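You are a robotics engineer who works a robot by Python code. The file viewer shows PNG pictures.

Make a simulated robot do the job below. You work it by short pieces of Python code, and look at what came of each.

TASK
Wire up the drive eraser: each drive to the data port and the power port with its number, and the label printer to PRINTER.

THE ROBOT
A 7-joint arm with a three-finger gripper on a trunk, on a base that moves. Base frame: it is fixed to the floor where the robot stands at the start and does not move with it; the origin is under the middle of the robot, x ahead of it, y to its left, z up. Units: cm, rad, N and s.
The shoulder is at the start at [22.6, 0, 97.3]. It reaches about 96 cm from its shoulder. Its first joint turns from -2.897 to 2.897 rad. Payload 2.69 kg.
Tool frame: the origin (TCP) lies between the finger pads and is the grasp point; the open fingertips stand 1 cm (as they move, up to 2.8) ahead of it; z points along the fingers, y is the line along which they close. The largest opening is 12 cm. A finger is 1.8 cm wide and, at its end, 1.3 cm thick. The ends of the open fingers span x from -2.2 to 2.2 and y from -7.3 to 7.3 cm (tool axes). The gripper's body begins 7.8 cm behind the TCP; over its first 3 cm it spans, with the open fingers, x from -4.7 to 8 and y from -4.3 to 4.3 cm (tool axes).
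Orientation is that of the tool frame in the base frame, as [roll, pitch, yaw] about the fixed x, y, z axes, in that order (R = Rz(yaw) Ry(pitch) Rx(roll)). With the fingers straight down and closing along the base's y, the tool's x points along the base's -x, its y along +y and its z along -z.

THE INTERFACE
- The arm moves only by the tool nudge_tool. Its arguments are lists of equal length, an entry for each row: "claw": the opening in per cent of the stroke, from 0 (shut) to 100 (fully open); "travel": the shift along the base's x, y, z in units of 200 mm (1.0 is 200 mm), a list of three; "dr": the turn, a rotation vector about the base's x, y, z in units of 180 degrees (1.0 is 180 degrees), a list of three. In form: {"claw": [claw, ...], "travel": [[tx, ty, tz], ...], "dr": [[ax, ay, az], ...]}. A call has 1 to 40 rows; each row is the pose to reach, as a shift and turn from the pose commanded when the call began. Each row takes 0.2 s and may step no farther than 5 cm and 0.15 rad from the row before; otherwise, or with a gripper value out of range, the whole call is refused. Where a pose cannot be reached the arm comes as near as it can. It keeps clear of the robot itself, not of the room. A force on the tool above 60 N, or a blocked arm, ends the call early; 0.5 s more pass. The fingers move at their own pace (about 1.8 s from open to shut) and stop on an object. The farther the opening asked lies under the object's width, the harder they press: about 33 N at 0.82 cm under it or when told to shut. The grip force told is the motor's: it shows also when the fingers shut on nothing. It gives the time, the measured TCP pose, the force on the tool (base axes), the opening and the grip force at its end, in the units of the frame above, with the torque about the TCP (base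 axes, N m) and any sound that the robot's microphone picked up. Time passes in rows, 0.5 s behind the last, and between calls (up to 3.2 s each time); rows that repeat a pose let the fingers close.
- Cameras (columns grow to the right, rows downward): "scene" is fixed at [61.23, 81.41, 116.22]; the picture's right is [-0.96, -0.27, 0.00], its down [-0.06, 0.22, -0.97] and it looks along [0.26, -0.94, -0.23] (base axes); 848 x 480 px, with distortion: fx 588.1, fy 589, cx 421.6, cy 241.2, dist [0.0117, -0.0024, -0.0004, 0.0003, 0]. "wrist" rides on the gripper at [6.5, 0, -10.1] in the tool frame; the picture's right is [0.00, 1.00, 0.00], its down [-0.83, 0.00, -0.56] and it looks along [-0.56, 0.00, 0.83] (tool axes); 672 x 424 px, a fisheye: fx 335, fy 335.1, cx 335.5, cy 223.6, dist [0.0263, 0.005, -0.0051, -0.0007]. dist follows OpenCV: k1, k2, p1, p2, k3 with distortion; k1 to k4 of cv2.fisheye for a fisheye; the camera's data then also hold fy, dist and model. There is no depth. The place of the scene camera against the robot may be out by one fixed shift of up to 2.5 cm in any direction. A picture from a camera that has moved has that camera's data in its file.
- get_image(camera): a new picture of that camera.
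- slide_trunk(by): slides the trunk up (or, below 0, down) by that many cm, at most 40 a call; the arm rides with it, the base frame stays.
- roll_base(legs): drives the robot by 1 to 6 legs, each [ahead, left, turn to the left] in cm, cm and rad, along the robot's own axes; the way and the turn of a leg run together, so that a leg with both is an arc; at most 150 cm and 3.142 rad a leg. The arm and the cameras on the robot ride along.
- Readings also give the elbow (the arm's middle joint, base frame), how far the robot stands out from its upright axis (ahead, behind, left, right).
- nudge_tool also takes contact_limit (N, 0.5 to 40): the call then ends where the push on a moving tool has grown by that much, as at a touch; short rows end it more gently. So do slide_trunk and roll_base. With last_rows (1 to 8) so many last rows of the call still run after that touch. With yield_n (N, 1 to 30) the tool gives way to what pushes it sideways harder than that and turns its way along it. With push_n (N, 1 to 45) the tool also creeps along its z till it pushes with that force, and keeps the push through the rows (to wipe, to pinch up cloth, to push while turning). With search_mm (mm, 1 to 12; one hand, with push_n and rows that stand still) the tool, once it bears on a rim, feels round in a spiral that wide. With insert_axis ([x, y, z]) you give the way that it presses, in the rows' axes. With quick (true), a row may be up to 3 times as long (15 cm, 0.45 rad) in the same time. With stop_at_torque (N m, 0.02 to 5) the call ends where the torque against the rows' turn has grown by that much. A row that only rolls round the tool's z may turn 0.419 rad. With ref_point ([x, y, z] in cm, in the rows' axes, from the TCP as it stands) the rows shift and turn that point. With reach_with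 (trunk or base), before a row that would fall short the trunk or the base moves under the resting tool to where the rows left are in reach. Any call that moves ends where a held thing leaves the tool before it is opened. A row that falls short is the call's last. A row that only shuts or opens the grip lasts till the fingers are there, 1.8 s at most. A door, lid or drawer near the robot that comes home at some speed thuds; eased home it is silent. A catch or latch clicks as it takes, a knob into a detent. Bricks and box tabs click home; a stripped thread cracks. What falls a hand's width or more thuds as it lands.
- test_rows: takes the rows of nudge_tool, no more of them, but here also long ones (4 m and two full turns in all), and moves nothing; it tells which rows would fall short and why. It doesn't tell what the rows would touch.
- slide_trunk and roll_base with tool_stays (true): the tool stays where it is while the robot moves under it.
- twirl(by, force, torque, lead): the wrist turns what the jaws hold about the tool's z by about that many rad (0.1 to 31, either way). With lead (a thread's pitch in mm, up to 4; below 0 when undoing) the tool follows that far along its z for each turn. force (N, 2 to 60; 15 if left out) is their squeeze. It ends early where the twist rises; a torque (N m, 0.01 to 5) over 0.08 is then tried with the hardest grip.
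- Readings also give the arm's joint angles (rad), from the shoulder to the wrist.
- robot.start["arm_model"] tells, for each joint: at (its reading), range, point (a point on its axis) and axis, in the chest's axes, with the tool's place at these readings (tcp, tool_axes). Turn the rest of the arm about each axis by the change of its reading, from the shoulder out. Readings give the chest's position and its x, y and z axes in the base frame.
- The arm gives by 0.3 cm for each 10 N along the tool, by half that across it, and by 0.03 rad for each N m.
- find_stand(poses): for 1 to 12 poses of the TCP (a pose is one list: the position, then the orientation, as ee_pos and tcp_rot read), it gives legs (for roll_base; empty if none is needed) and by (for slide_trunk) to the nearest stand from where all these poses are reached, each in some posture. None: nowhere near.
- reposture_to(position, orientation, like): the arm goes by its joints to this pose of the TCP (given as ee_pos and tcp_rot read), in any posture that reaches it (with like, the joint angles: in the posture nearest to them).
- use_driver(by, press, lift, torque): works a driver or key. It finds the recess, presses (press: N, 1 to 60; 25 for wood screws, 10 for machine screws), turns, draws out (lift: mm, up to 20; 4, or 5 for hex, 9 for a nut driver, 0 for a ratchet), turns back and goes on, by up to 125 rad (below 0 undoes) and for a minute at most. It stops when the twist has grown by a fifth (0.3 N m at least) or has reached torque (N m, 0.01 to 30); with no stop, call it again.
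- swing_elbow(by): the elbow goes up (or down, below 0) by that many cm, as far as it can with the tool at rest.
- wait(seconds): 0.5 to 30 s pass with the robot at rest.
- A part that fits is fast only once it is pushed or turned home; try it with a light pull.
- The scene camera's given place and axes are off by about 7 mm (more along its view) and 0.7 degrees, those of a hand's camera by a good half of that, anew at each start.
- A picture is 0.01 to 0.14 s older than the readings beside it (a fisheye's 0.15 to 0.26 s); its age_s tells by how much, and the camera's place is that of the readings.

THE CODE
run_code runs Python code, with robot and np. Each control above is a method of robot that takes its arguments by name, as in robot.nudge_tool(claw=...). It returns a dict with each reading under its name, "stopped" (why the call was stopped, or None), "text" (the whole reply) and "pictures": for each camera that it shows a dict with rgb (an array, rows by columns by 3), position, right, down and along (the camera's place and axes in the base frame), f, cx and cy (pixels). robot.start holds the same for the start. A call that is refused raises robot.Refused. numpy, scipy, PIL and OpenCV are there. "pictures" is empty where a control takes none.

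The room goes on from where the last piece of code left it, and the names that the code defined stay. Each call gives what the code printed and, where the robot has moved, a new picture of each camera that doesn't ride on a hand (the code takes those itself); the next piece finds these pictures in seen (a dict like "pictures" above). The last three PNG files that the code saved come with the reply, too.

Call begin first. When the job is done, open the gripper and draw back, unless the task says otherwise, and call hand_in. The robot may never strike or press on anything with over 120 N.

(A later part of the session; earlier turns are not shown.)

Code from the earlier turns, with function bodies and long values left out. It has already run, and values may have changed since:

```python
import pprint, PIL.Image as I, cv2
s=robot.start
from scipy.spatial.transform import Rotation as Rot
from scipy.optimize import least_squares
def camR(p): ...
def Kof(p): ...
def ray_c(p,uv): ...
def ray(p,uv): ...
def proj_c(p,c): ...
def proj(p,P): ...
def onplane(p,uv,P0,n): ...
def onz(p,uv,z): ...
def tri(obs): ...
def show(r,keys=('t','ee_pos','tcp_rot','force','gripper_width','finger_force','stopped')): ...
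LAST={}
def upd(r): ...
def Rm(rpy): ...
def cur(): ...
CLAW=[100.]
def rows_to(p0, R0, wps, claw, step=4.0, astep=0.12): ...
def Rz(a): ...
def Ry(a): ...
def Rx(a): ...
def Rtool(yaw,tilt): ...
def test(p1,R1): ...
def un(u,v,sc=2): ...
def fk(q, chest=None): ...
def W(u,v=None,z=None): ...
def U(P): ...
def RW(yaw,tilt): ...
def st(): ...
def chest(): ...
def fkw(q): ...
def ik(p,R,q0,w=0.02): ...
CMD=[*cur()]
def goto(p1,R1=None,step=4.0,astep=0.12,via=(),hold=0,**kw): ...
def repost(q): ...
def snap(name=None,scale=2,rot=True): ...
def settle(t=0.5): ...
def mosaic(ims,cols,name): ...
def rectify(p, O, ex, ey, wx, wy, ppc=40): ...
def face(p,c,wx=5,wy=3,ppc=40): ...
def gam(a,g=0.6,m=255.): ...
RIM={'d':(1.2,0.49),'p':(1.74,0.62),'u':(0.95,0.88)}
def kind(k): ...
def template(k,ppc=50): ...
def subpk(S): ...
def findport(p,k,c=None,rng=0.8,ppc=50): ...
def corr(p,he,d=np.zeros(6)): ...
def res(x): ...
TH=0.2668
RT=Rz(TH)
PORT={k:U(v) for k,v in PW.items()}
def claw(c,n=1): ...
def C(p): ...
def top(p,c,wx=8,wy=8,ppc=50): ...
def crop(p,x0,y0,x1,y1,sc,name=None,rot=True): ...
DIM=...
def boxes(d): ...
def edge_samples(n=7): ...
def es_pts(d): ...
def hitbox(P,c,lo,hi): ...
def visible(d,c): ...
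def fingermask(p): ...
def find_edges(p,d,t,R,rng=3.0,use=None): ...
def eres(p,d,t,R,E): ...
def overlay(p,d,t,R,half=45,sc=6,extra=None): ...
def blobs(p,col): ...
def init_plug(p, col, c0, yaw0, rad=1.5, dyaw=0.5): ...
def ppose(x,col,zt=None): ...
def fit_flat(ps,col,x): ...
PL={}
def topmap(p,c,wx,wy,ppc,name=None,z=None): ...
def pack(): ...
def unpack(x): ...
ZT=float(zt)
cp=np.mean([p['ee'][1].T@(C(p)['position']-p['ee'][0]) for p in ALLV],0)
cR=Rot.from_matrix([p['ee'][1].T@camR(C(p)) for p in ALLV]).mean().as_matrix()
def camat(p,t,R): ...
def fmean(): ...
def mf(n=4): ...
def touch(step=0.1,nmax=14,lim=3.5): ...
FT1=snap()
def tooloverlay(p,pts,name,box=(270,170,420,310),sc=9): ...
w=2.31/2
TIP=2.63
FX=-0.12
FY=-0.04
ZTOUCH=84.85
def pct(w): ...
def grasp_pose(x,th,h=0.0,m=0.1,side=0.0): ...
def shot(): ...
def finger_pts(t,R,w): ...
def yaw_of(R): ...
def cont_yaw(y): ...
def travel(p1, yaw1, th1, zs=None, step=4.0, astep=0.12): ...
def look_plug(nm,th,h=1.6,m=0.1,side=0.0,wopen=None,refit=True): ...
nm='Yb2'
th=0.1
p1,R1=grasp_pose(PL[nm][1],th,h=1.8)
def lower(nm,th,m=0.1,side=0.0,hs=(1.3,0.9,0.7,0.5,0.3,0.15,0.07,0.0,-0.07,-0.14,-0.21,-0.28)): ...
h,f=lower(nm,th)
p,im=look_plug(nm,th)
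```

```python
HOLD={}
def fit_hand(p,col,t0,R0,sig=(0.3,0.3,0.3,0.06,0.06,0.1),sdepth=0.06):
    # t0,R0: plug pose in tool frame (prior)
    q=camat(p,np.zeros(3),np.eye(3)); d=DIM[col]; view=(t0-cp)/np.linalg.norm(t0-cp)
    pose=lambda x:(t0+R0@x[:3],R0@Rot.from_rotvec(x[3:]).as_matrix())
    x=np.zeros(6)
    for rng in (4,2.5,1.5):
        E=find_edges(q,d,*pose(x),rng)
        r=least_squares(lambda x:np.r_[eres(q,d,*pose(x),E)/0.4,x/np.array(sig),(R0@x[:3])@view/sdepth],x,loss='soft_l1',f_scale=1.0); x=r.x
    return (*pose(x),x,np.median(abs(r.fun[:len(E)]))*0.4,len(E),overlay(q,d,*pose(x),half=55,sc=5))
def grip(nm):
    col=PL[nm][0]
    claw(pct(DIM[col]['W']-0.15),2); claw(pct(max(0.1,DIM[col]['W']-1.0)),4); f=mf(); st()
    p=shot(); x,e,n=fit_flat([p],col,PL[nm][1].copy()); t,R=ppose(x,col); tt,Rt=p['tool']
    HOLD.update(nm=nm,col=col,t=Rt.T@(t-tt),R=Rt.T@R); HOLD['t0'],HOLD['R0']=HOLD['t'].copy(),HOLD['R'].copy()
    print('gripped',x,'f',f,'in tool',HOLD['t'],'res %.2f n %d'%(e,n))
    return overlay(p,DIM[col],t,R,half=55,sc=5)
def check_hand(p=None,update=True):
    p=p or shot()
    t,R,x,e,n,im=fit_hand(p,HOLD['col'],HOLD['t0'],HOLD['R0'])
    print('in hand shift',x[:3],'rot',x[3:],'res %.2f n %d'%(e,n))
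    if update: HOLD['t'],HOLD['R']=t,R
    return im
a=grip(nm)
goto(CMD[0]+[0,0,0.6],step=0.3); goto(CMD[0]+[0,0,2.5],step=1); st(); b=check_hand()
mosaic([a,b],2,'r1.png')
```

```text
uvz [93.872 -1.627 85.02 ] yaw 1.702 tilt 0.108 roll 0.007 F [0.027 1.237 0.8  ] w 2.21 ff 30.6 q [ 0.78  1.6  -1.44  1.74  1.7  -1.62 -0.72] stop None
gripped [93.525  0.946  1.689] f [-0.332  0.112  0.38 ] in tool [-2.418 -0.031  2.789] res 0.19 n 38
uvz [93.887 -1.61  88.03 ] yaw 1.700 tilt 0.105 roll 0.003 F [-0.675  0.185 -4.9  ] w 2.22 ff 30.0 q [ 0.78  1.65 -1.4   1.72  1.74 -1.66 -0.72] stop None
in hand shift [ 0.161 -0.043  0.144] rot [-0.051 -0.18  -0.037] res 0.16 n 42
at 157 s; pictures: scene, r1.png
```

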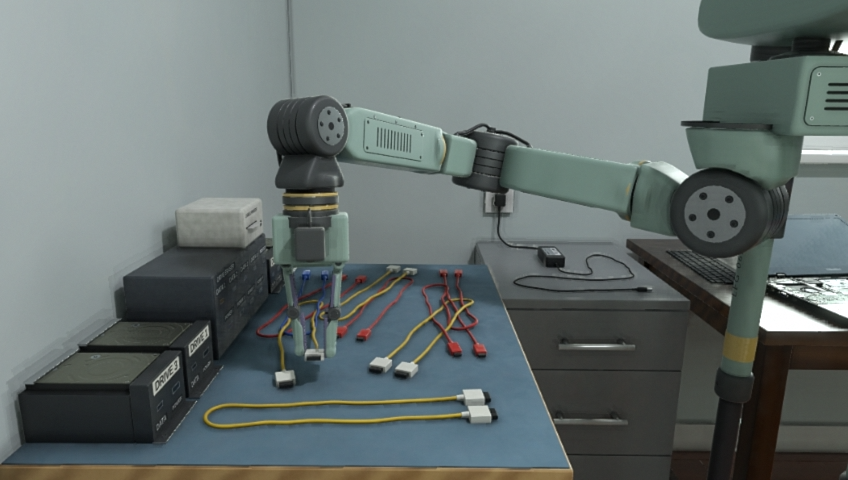

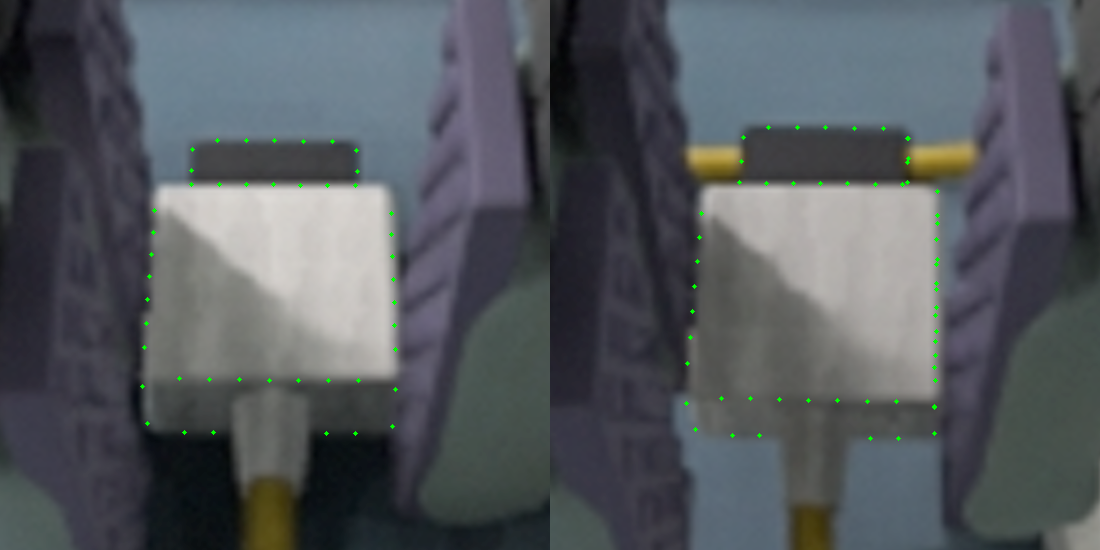

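```python
for i in range(3):
    print(mf(6),LAST['moment'])
def scene(name=None,box=(130,230,560,450),sc=4):
    p=robot.get_image(camera='scene')['pictures']['scene']
    if name: crop(p,*box,sc,name,rot=False)
    return p
scene('r1.png'); crop(s['pictures']['scene'],130,230,560,450,4,'r2.png',rot=False); snap('r3.png');
```

```text
[-0.1   -0.025 -0.15 ] [0.02, -0.02, 0.02]
[ 0.293 -0.142 -0.09 ] [0.01, -0.01, 0.01]
[-0.246 -0.026 -0.06 ] [0.01, 0.01, 0.02]
at 161 s; pictures: scene, r1.png, r2.png, r3.png
```

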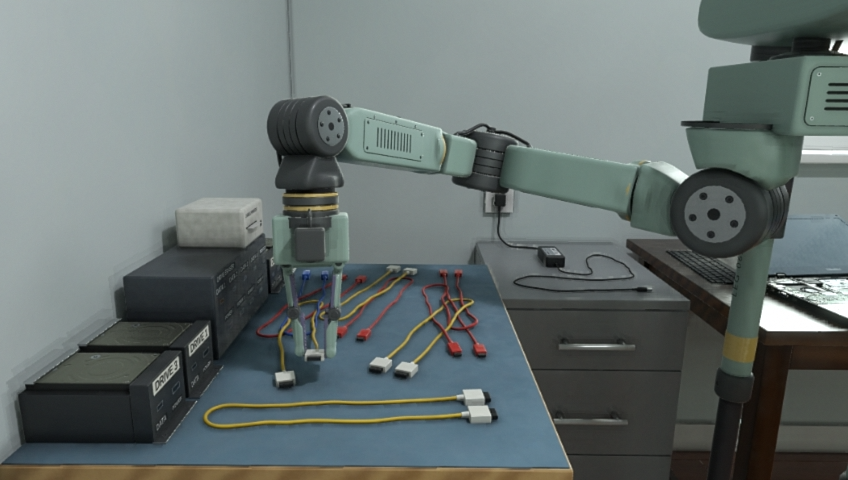

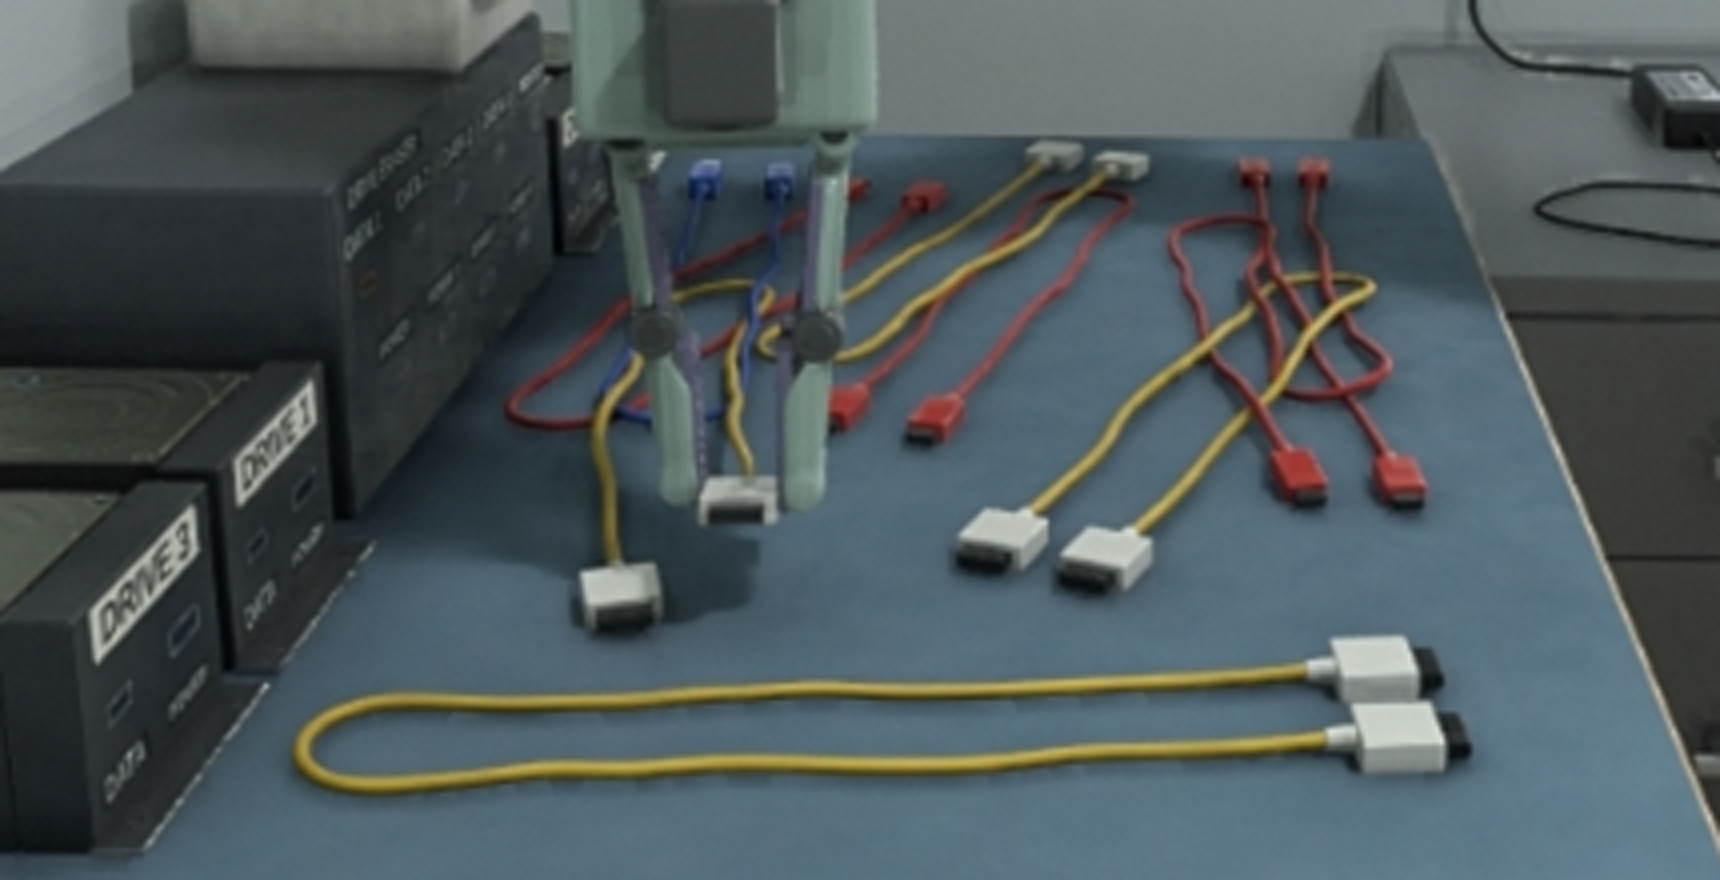

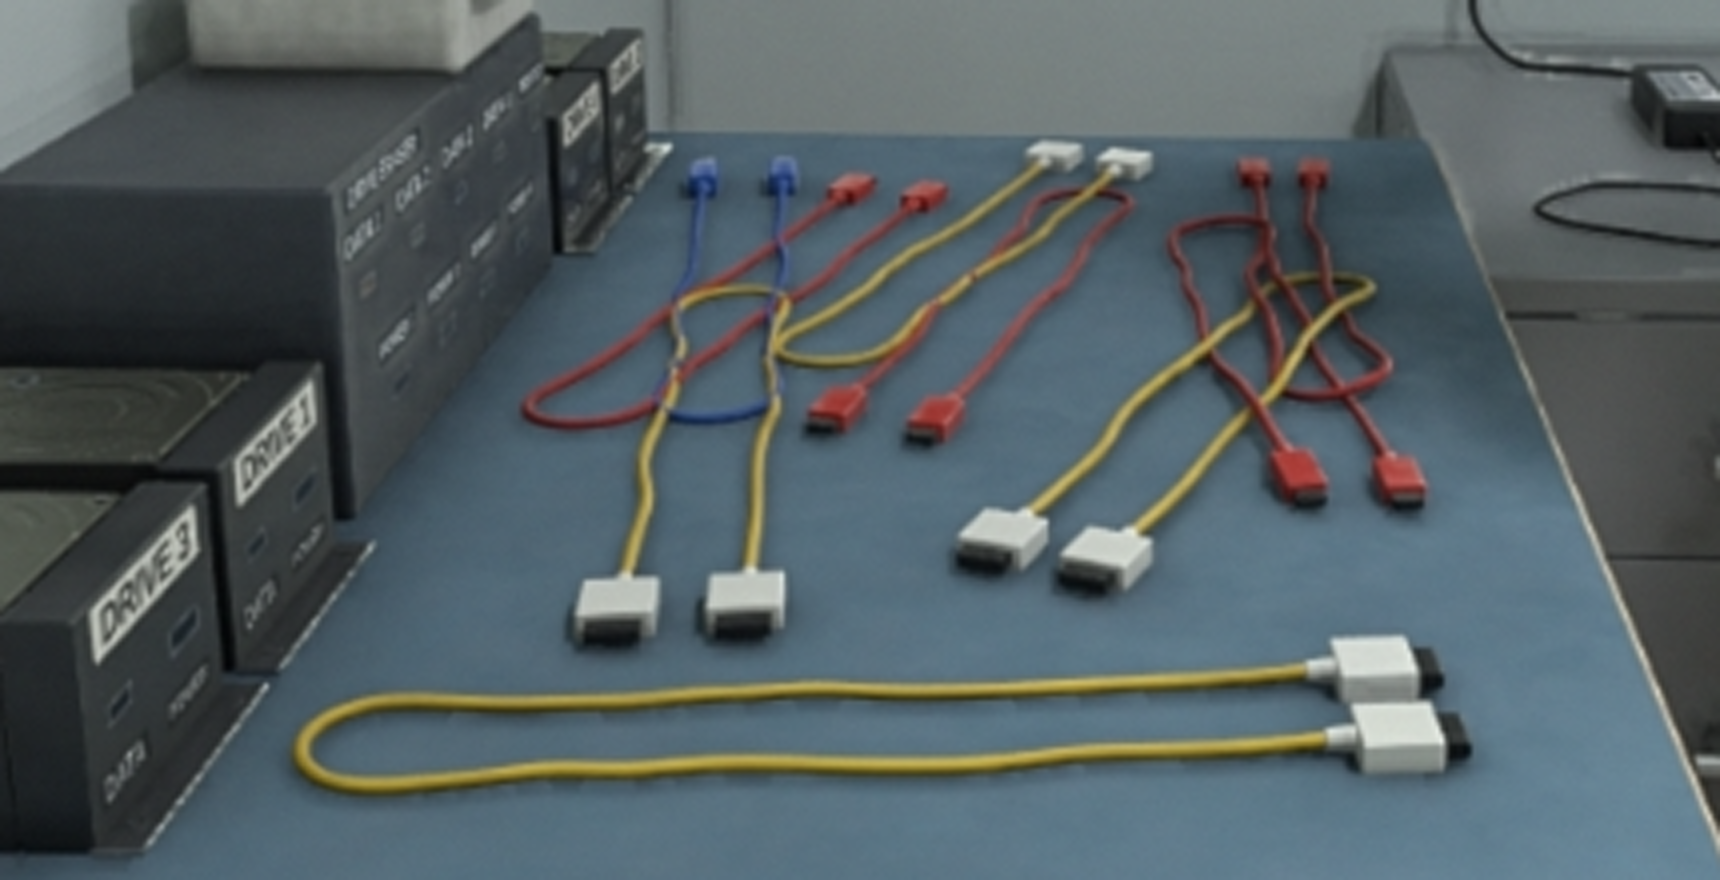

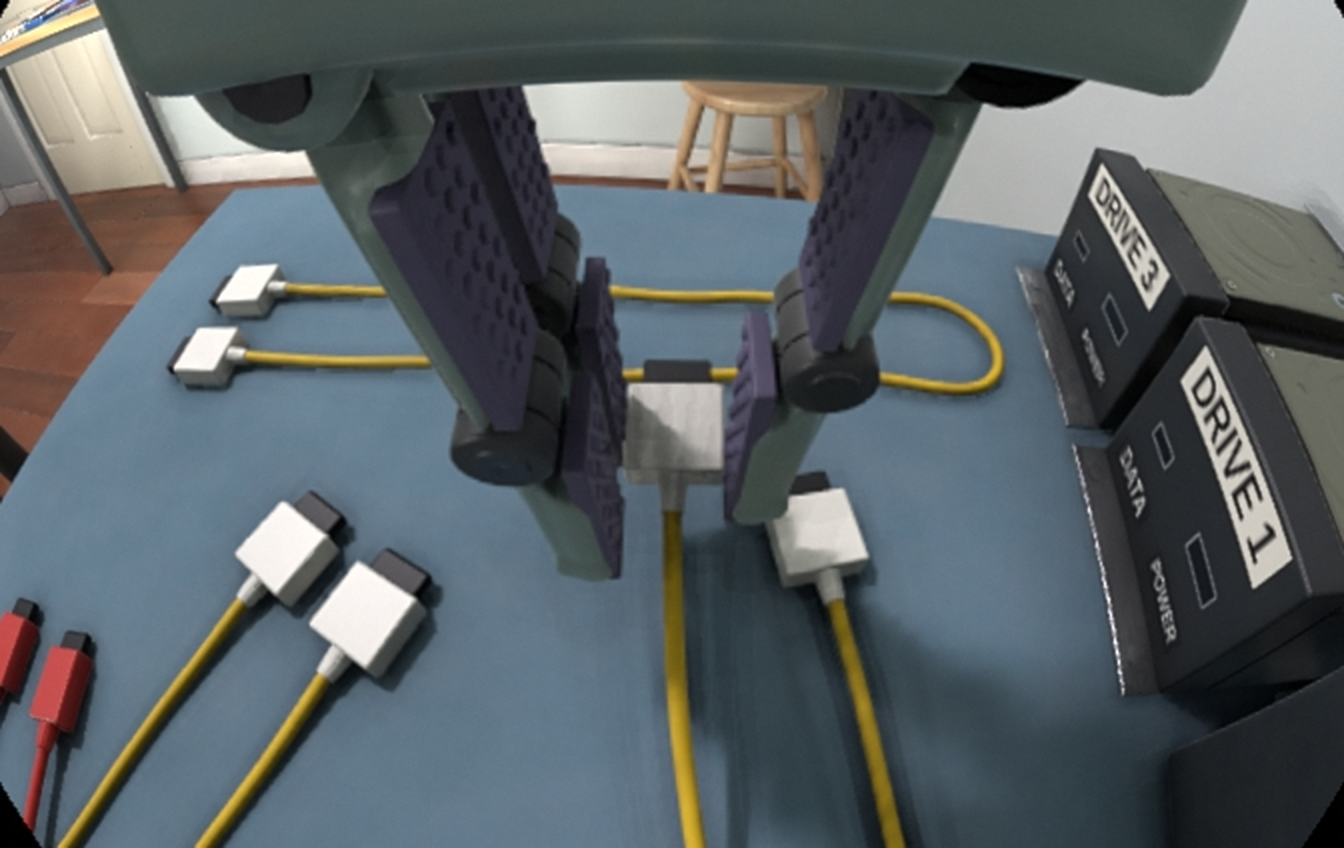

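```python
b=check_hand()
x=PL[nm][1].copy(); x[0]-=0.8
goto(*grasp_pose(x,th,0.8),step=0.6); print(mf())
goto(*grasp_pose(x,th,0.3),step=0.3); print(mf())
claw(pct(2.9),2); st()
goto(CMD[0]+[0,0,5],step=2)
claw(100)
travel(W(96,-22,89),0,0.0,zs=91); p=shot()
topmap(p['world'],(95,-22),36,22,48,'r1.png',z=ZT+0.3);
I.fromarray(p['rgb'][::-1,::-1]).resize((1344,848),I.LANCZOS).save('r2.png')
```

```text
in hand shift [ 0.163 -0.044  0.14 ] rot [-0.051 -0.181 -0.037] res 0.17 n 42
[ 0.082 -0.116 -0.19 ]
[-0.247  0.119  0.14 ]
uvz [93.122 -1.681 85.27 ] yaw 1.700 tilt 0.105 roll 0.008 F [-0.324  0.711 -0.3  ] w 2.86 ff 0.1 q [ 0.8   1.6  -1.43  1.76  1.7  -1.63 -0.71] stop None
at 175 s; pictures: scene, r1.png, r2.png
```

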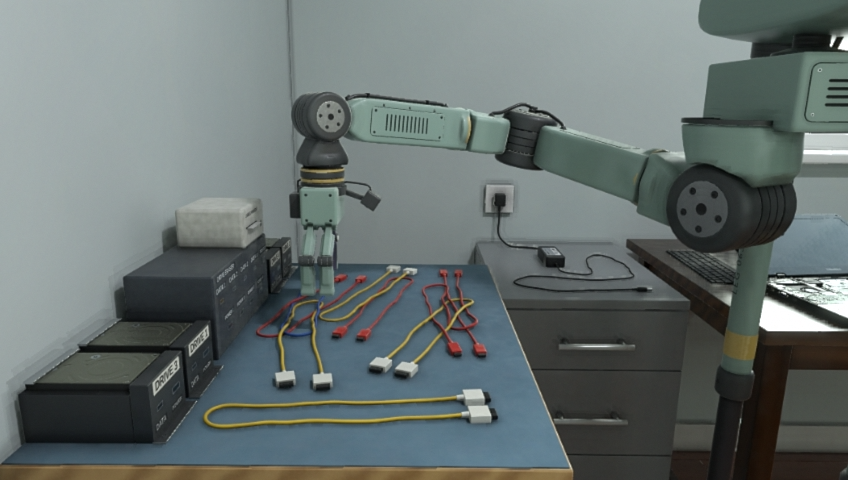

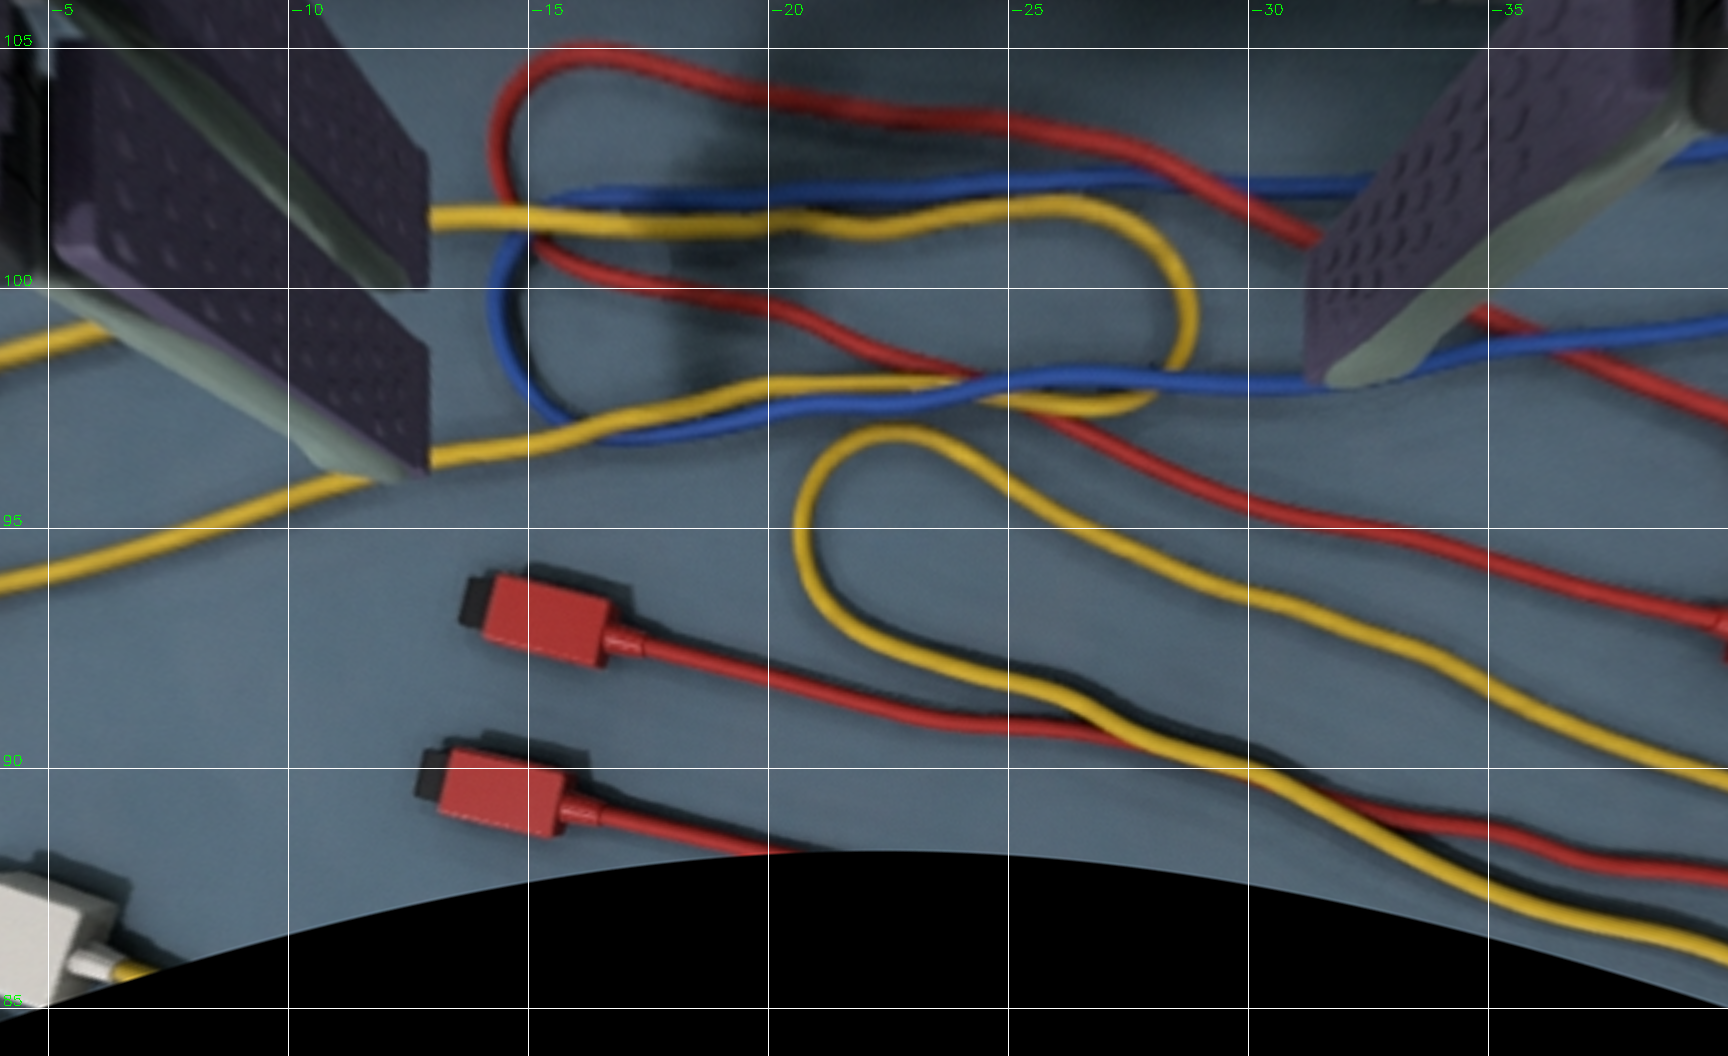

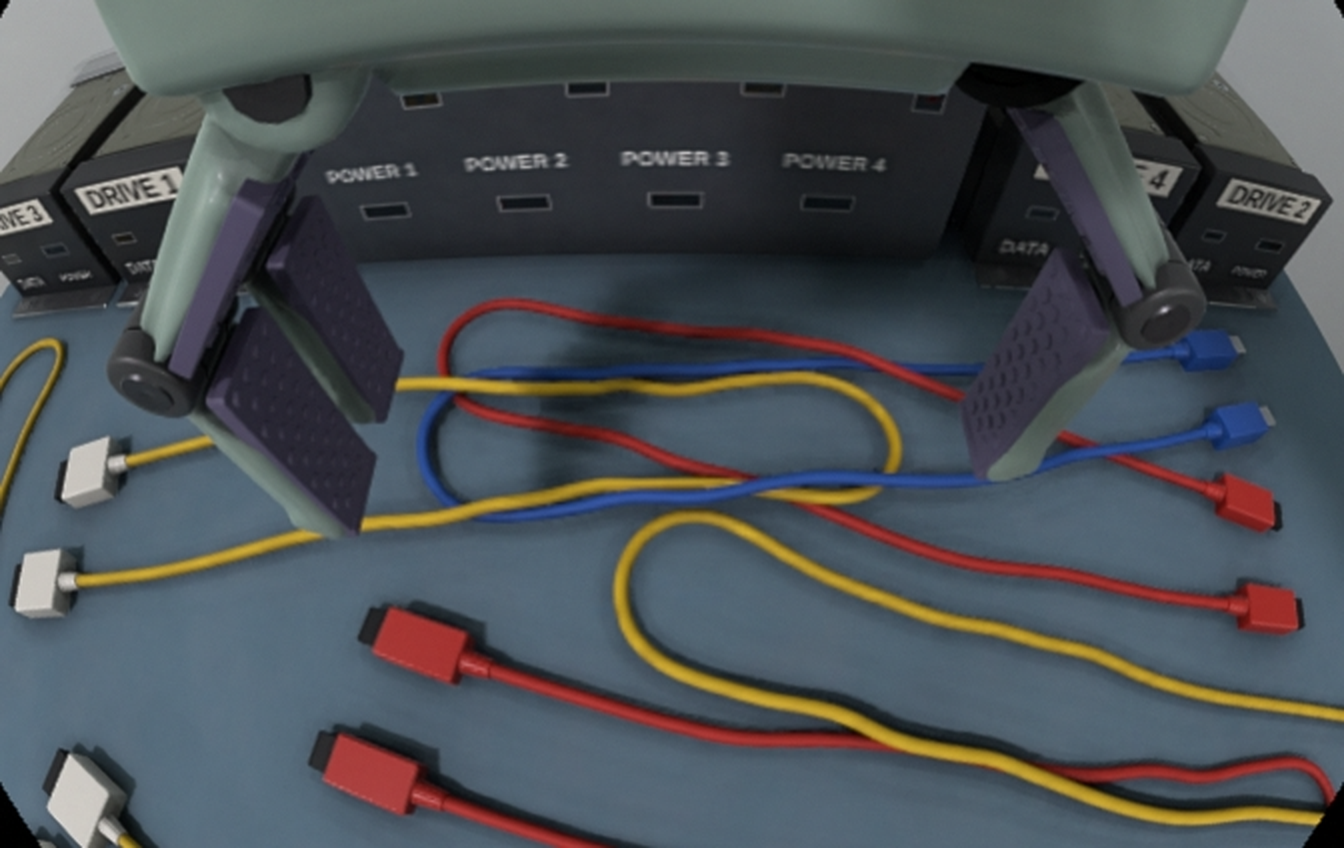

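```python
def hover(nm,th,zs=91,c0=None,yaw0=None,wopen=4.0,rad=1.2,dyaw=0.3):
    col,x=PL[nm]; d=DIM[col]
    if c0 is not None:
        x=np.array([c0[0]+d['L']/2*np.cos(yaw0),c0[1]+d['L']/2*np.sin(yaw0),yaw0]); PL[nm]=(col,x)
    CLAW[0]=pct(wopen)
    p1,R1=grasp_pose(x,th,h=2.5)
    if not travel(p1,x[2],th,zs=zs): raise Exception('travel')
    claw(pct(wopen)); p=shot()
    c=x[:2]-d['L']/2*np.array([np.cos(x[2]),np.sin(x[2])])
    x1,v=init_plug(p,col,c,x[2],rad,dyaw); x2,e,n=fit_flat([p],col,x1)
    print(nm,'guess',x,'init',x1,'%.2f'%v,'fit',x2,'res %.2f n %d'%(e,n)); PL[nm]=(col,x2)
    goto(*grasp_pose(x2,th,h=1.8))
    p,im=look_plug(nm,th,wopen=d['W']+0.4); st()
    return im
def grip(nm):
    col=PL[nm][0]
    claw(pct(DIM[col]['W']-0.1),2); claw(0,4); f=mf(); st()
    p=shot(); x,e,n=fit_flat([p],col,PL[nm][1].copy()); t,R=ppose(x,col); tt,Rt=p['tool']
    HOLD.update(nm=nm,col=col,t=Rt.T@(t-tt),R=Rt.T@R); HOLD['t0'],HOLD['R0']=HOLD['t'].copy(),HOLD['R'].copy()
    print('gripped',x,'f',f,'in tool',HOLD['t'],'res %.2f n %d'%(e,n))
    return overlay(p,DIM[col],t,R,half=55,sc=5)
def pick(nm,th,m=0.1,side=0.0,extra=0.4,lift=3.0):
    col=PL[nm][0]
    claw(pct(DIM[col]['W']+extra))
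    h,f=lower(nm,th,m,side)
    if h>0.25: 
        goto(CMD[0]+[0,0,0.3]); print('blocked high'); return [look_plug(nm,th,refit=False)[1][125:675,125:675]]
    goto(CMD[0]+[0,0,f/40+0.04])
    a=grip(nm)
    goto(CMD[0]+[0,0,0.6],step=0.2); goto(CMD[0]+[0,0,lift-0.6],step=0.5); st(); b=check_hand()
    return [a,b]
im=hover('Yb2',0.1,c0=(92.8,-0.1),yaw0=1.7); I.fromarray(im).save('r1.png')
mosaic(pick('Yb2',0.1),2,'r2.png')
```

```text
Yb2 guess [92.658  0.991  1.7  ] init [92.868  1.15   1.76 ] 0.92 fit [92.882  0.996  1.778] res 0.21 n 47
Yb2 was [92.882  0.996  1.778] now [92.755  0.94   1.783] res 0.24 n 45
uvz [93.343 -1.554 86.9  ] yaw 1.777 tilt 0.105 roll 0.004 F [ 0.965 -0.264 -0.8  ] w 3.94 ff 0.0 q [ 0.78  1.58 -1.4   1.75  1.69 -1.66 -0.79] stop None
touch at h=-0.07 [-1.763  0.264  2.45 ]
uvz [93.277 -1.682 85.11 ] yaw 1.785 tilt 0.103 roll 0.009 F [-0.272 -0.237  0.4  ] w 2.2 ff 30.3 q [ 0.78  1.56 -1.43  1.75  1.66 -1.65 -0.79] stop None
gripped [92.716  0.958  1.781] f [-0.081 -0.372  0.02 ] in tool [-2.43  -0.026  2.669] res 0.14 n 39
uvz [93.344 -1.627 88.09 ] yaw 1.785 tilt 0.103 roll 0.009 F [-0.781 -0.201 -0.3  ] w 2.2 ff 30.7 q [ 0.78  1.6  -1.38  1.74  1.71 -1.68 -0.79] stop None
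in hand shift [ 0.048 -0.004 -0.061] rot [-0.013  0.004 -0.01 ] res 0.09 n 36
at 204 s; pictures: scene, r1.png, r2.png
```

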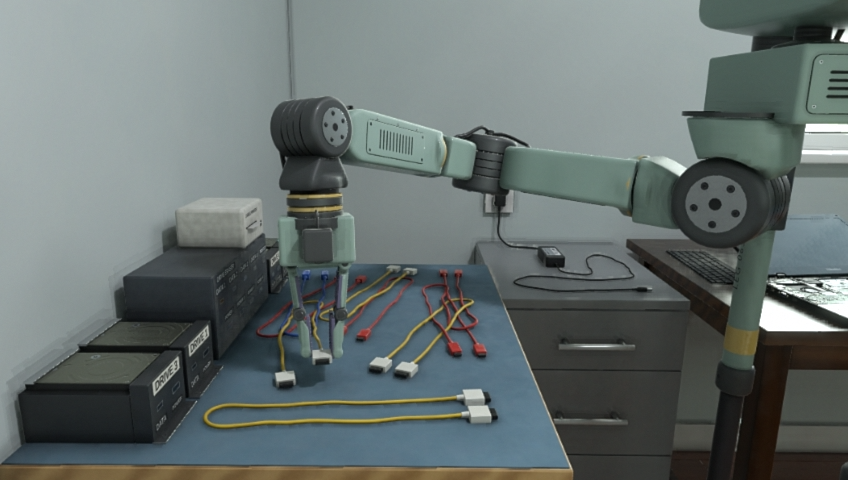

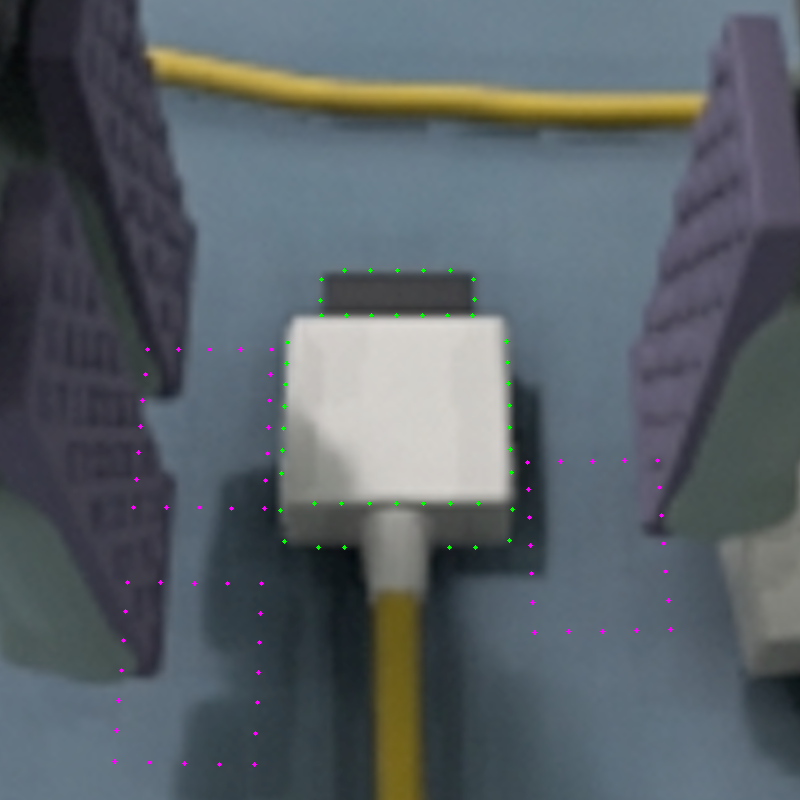

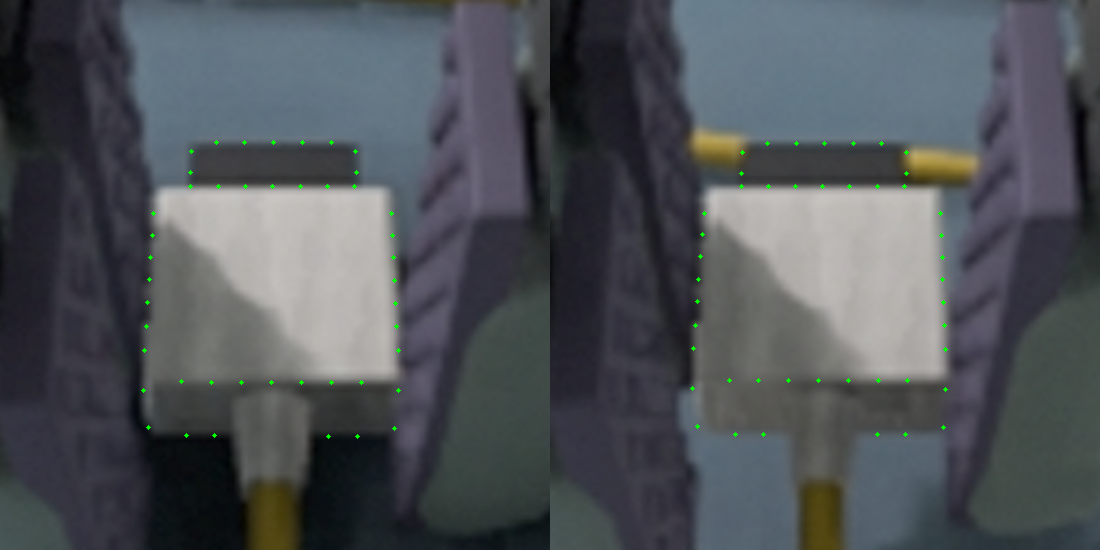

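```python
UF=107.25
for k in PORT: PORT[k][0]=UF
def tool_for(k,gap,off=(0,0),pitch=0.0):
    # tool pose that puts the nose tip 'gap' in front of the port k (negative: inside)
    d=DIM[HOLD['col']]; Rp=RT@Ry(pitch)
    tp=W(PORT[k]+[-gap,off[0],off[1]])-Rp@np.array([d['l'],0,0])
    R=Rp@HOLD['R'].T
    return tp-R@HOLD['t'],R
def tilt_of(R):
    Rl=Rz(-TH-yaw_of(R))@R; return np.arctan2(Rl[0,2],-Rl[2,2])
def carry(k,gap=5.0,zs=94,step=1.5,astep=0.06):
    p1,R1=tool_for(k,gap)
    ok=travel(np.r_[p1[:2],max(zs,p1[2])],yaw_of(R1),tilt_of(R1),zs=zs,step=step,astep=astep)
    st(); print('F',mf())
    if ok: goto(p1,R1,step=1.0)
    st()
carry('Ep1'); I.fromarray(check_hand()).save('r1.png'); snap('r2.png');
```

```text
uvz [ 98.7  -11.54  94.03] yaw 0.018 tilt 0.112 roll 0.008 F [ 0.333 -0.298 -0.5  ] w 2.2 ff 30.9 q [ 0.89  1.76 -1.4   1.62  1.7  -1.65  0.74] stop None
F [ 0.174  0.181 -0.16 ]
uvz [ 98.613 -11.402  87.52 ] yaw 0.011 tilt 0.114 roll 0.027 F [-0.026 -0.096  0.4  ] w 2.2 ff 30.7 q [ 0.92  1.67 -1.48  1.68  1.61 -1.55  0.77] stop None
in hand shift [-0.014 -0.001 -0.001] rot [0.002 0.023 0.008] res 0.12 n 31
at 216 s; pictures: scene, r1.png, r2.png
```

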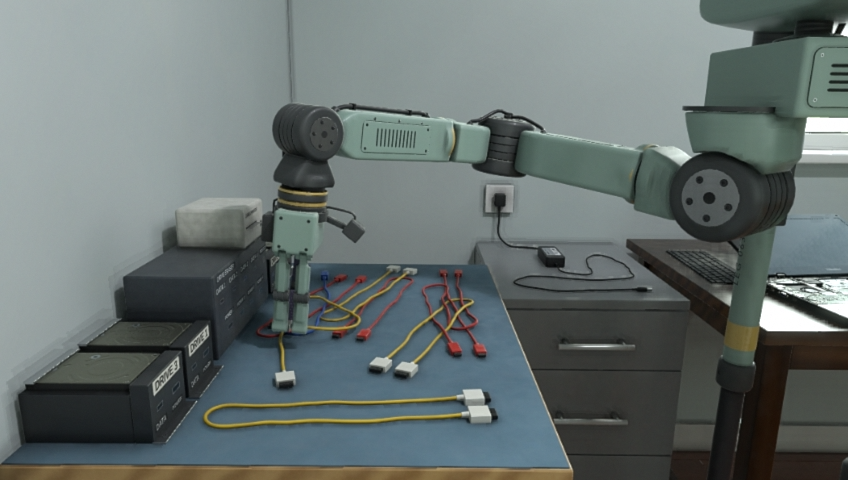

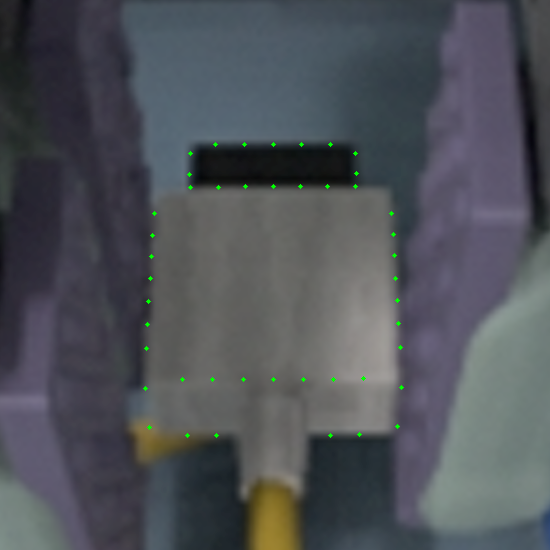

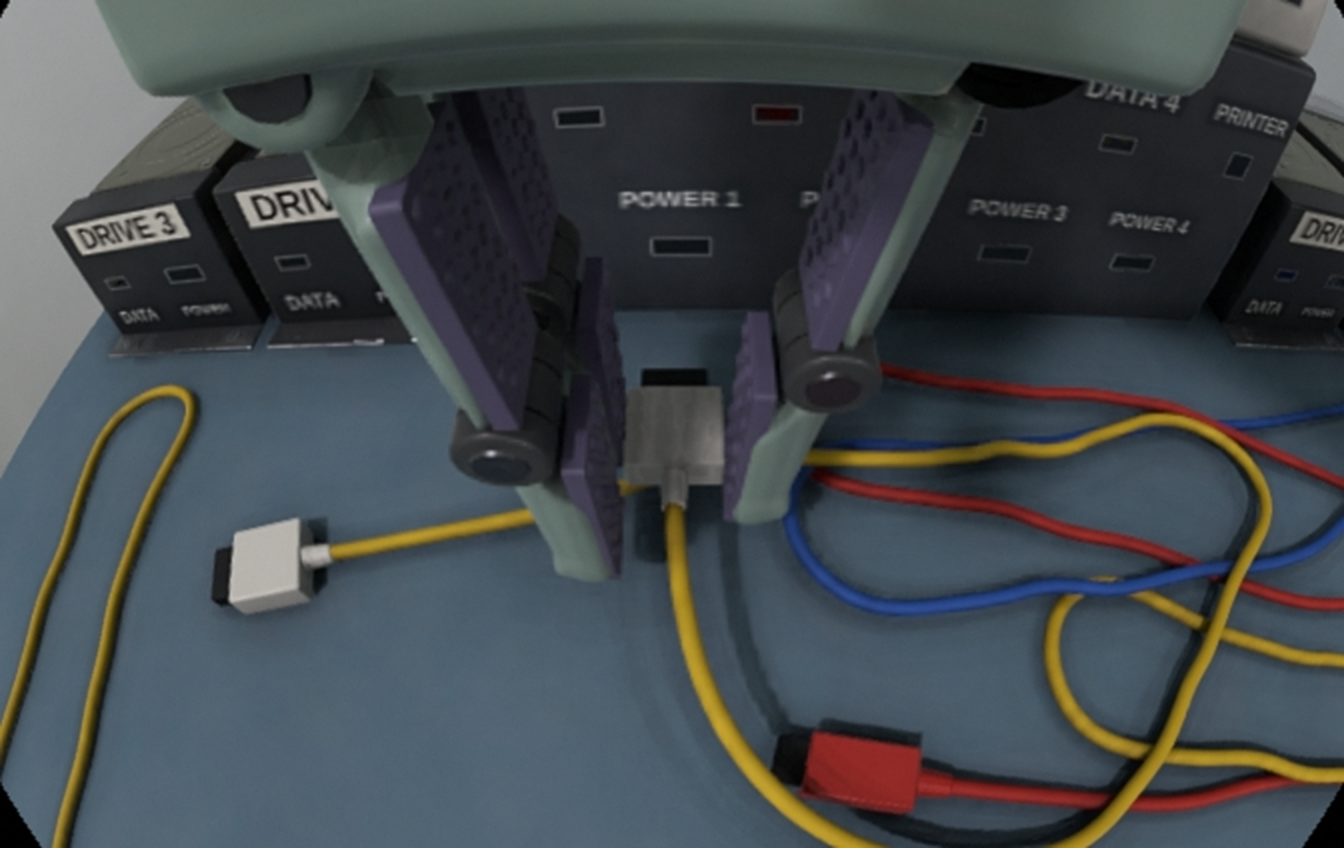

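```python
def fit_hand(p,col,t0,R0,sig=(0.3,0.3,0.3,0.008,0.06,0.02),sdepth=0.04):
    q=camat(p,np.zeros(3),np.eye(3)); d=DIM[col]; view=(t0-cp)/np.linalg.norm(t0-cp)
    pose=lambda x:(t0+R0@x[:3],R0@Rot.from_rotvec(x[3:]).as_matrix())
    x=np.zeros(6)
    for rng in (4,2.5,1.5):
        E=find_edges(q,d,*pose(x),rng)
        r=least_squares(lambda x:np.r_[eres(q,d,*pose(x),E)/0.4,x/np.array(sig),(R0@x[:3])@view/sdepth],x,loss='soft_l1',f_scale=1.0); x=r.x
    return (*pose(x),x,np.median(abs(r.fun[:len(E)]))*0.4,len(E),overlay(q,d,*pose(x),half=55,sc=5))
USED=set()
def localize(p,verbose=False):
    # camera pose from the free ports in view; prior: reading
    w=p['world']; obs=[]
    for k in PORT:
        if k in USED: continue
        uv=proj(w,W(PORT[k]))[0]
        if not(15<uv[0]<657 and 15<uv[1]<372) or np.linalg.norm(W(PORT[k])-w['position'])>30: continue
        c2,uv,v=findport(w,k,rng=0.45)
        if v>0.72: obs.append((k,uv))
    def f(d):
        q=corr(w,np.zeros(6),d)
        return np.r_[np.ravel([(proj(q,W(PORT[k]))[0]-uv)/0.2 for k,uv in obs]),d[:3]/0.08,d[3:]/0.0018]
    r=least_squares(f,np.zeros(6),loss='soft_l1',f_scale=1.5,x_scale=[.1,.1,.1,.002,.002,.002]); q=corr(w,np.zeros(6),r.x)
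    R=camR(q)@cR.T; t=q['position']-R@cp
    if verbose: print('  loc',[k for k,_ in obs],'d',r.x[:3],'res %.2f'%(np.abs(r.fun[:2*len(obs)]).max()*0.2 if obs else -1))
    return q,t,R,[k for k,_ in obs]
def rim_pts(k):
    w,h=RIM[kind(k)]
    return np.array([W(PORT[k]+[0,a*w/2,b*h/2]) for a in (-1,1) for b in (-1,1)])
def measure(k,p=None,refit=False):
    p=p or shot()
    if refit: check_hand(p)
    q,t,R,ks=localize(p,True)
    tp=t+R@HOLD['t']; Rp=R@HOLD['R']; d=DIM[HOLD['col']]
    nose=U(tp+Rp@[d['l'],0,0])-PORT[k]; ang=Rot.from_matrix(RT.T@Rp).as_rotvec()
    print('  nose-port',nose,'ang',ang,'tool-cmd',U(t-CMD[0]))
    return nose,ang,overlay(q,d,tp,Rp,half=55,sc=5,extra=rim_pts(k)),(t,R)
def align(k,gap,n=2,refit=False):
    for i in range(n):
        nose,ang,im,(t,R)=measure(k,refit=refit and i==0)
        p1,R1=tool_for(k,gap)
        goto(CMD[0]+(p1-t),R1@R.T@CMD[1],step=0.7)
    return im
check_hand()
goto(*tool_for('Ep1',1.5),step=1.0); a=align('Ep1',0.7,2); nose,ang,b,_=measure('Ep1'); st()
mosaic([a,b],2,'r1.png'); scene('r2.png',(180,230,380,380),8);
```

```text
in hand shift [-0.01  -0.004 -0.005] rot [0.    0.022 0.006] res 0.13 n 32
  loc ['D3p', 'D1d', 'D1p', 'Ed2', 'Ed3', 'Ed4', 'Epr', 'Ep1', 'Ep3', 'Ep4'] d [-0.009  0.071 -0.074] res 0.28
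  nose-port [-1.639  0.011 -0.13 ] ang [ 0.002 -0.007  0.003] tool-cmd [-0.156 -0.003 -0.156]
  loc ['D3p', 'D1d', 'D1p', 'Ed3', 'Ed4', 'Epr', 'Ep3', 'Ep4'] d [-0.06  -0.011  0.051] res 0.26
  nose-port [-0.737  0.019  0.065] ang [ 0.002  0.001 -0.006] tool-cmd [-0.191  0.034 -0.088]
  loc ['D3p', 'D1d', 'D1p', 'Ed3', 'Ed4', 'Epr', 'Ep3', 'Ep4'] d [-0.064 -0.045 -0.022] res 0.36
  nose-port [-0.639  0.059  0.058] ang [0.002 0.001 0.002] tool-cmd [-0.128  0.08  -0.025]
uvz [103.112 -11.554  87.32 ] yaw 0.000 tilt 0.125 roll 0.011 F [-0.649 -0.859  0.1  ] w 2.2 ff 30.8 q [ 0.81  1.66 -1.49  1.49  1.58 -1.56  0.7 ] stop None
at 221 s; pictures: scene, r1.png, r2.png
```

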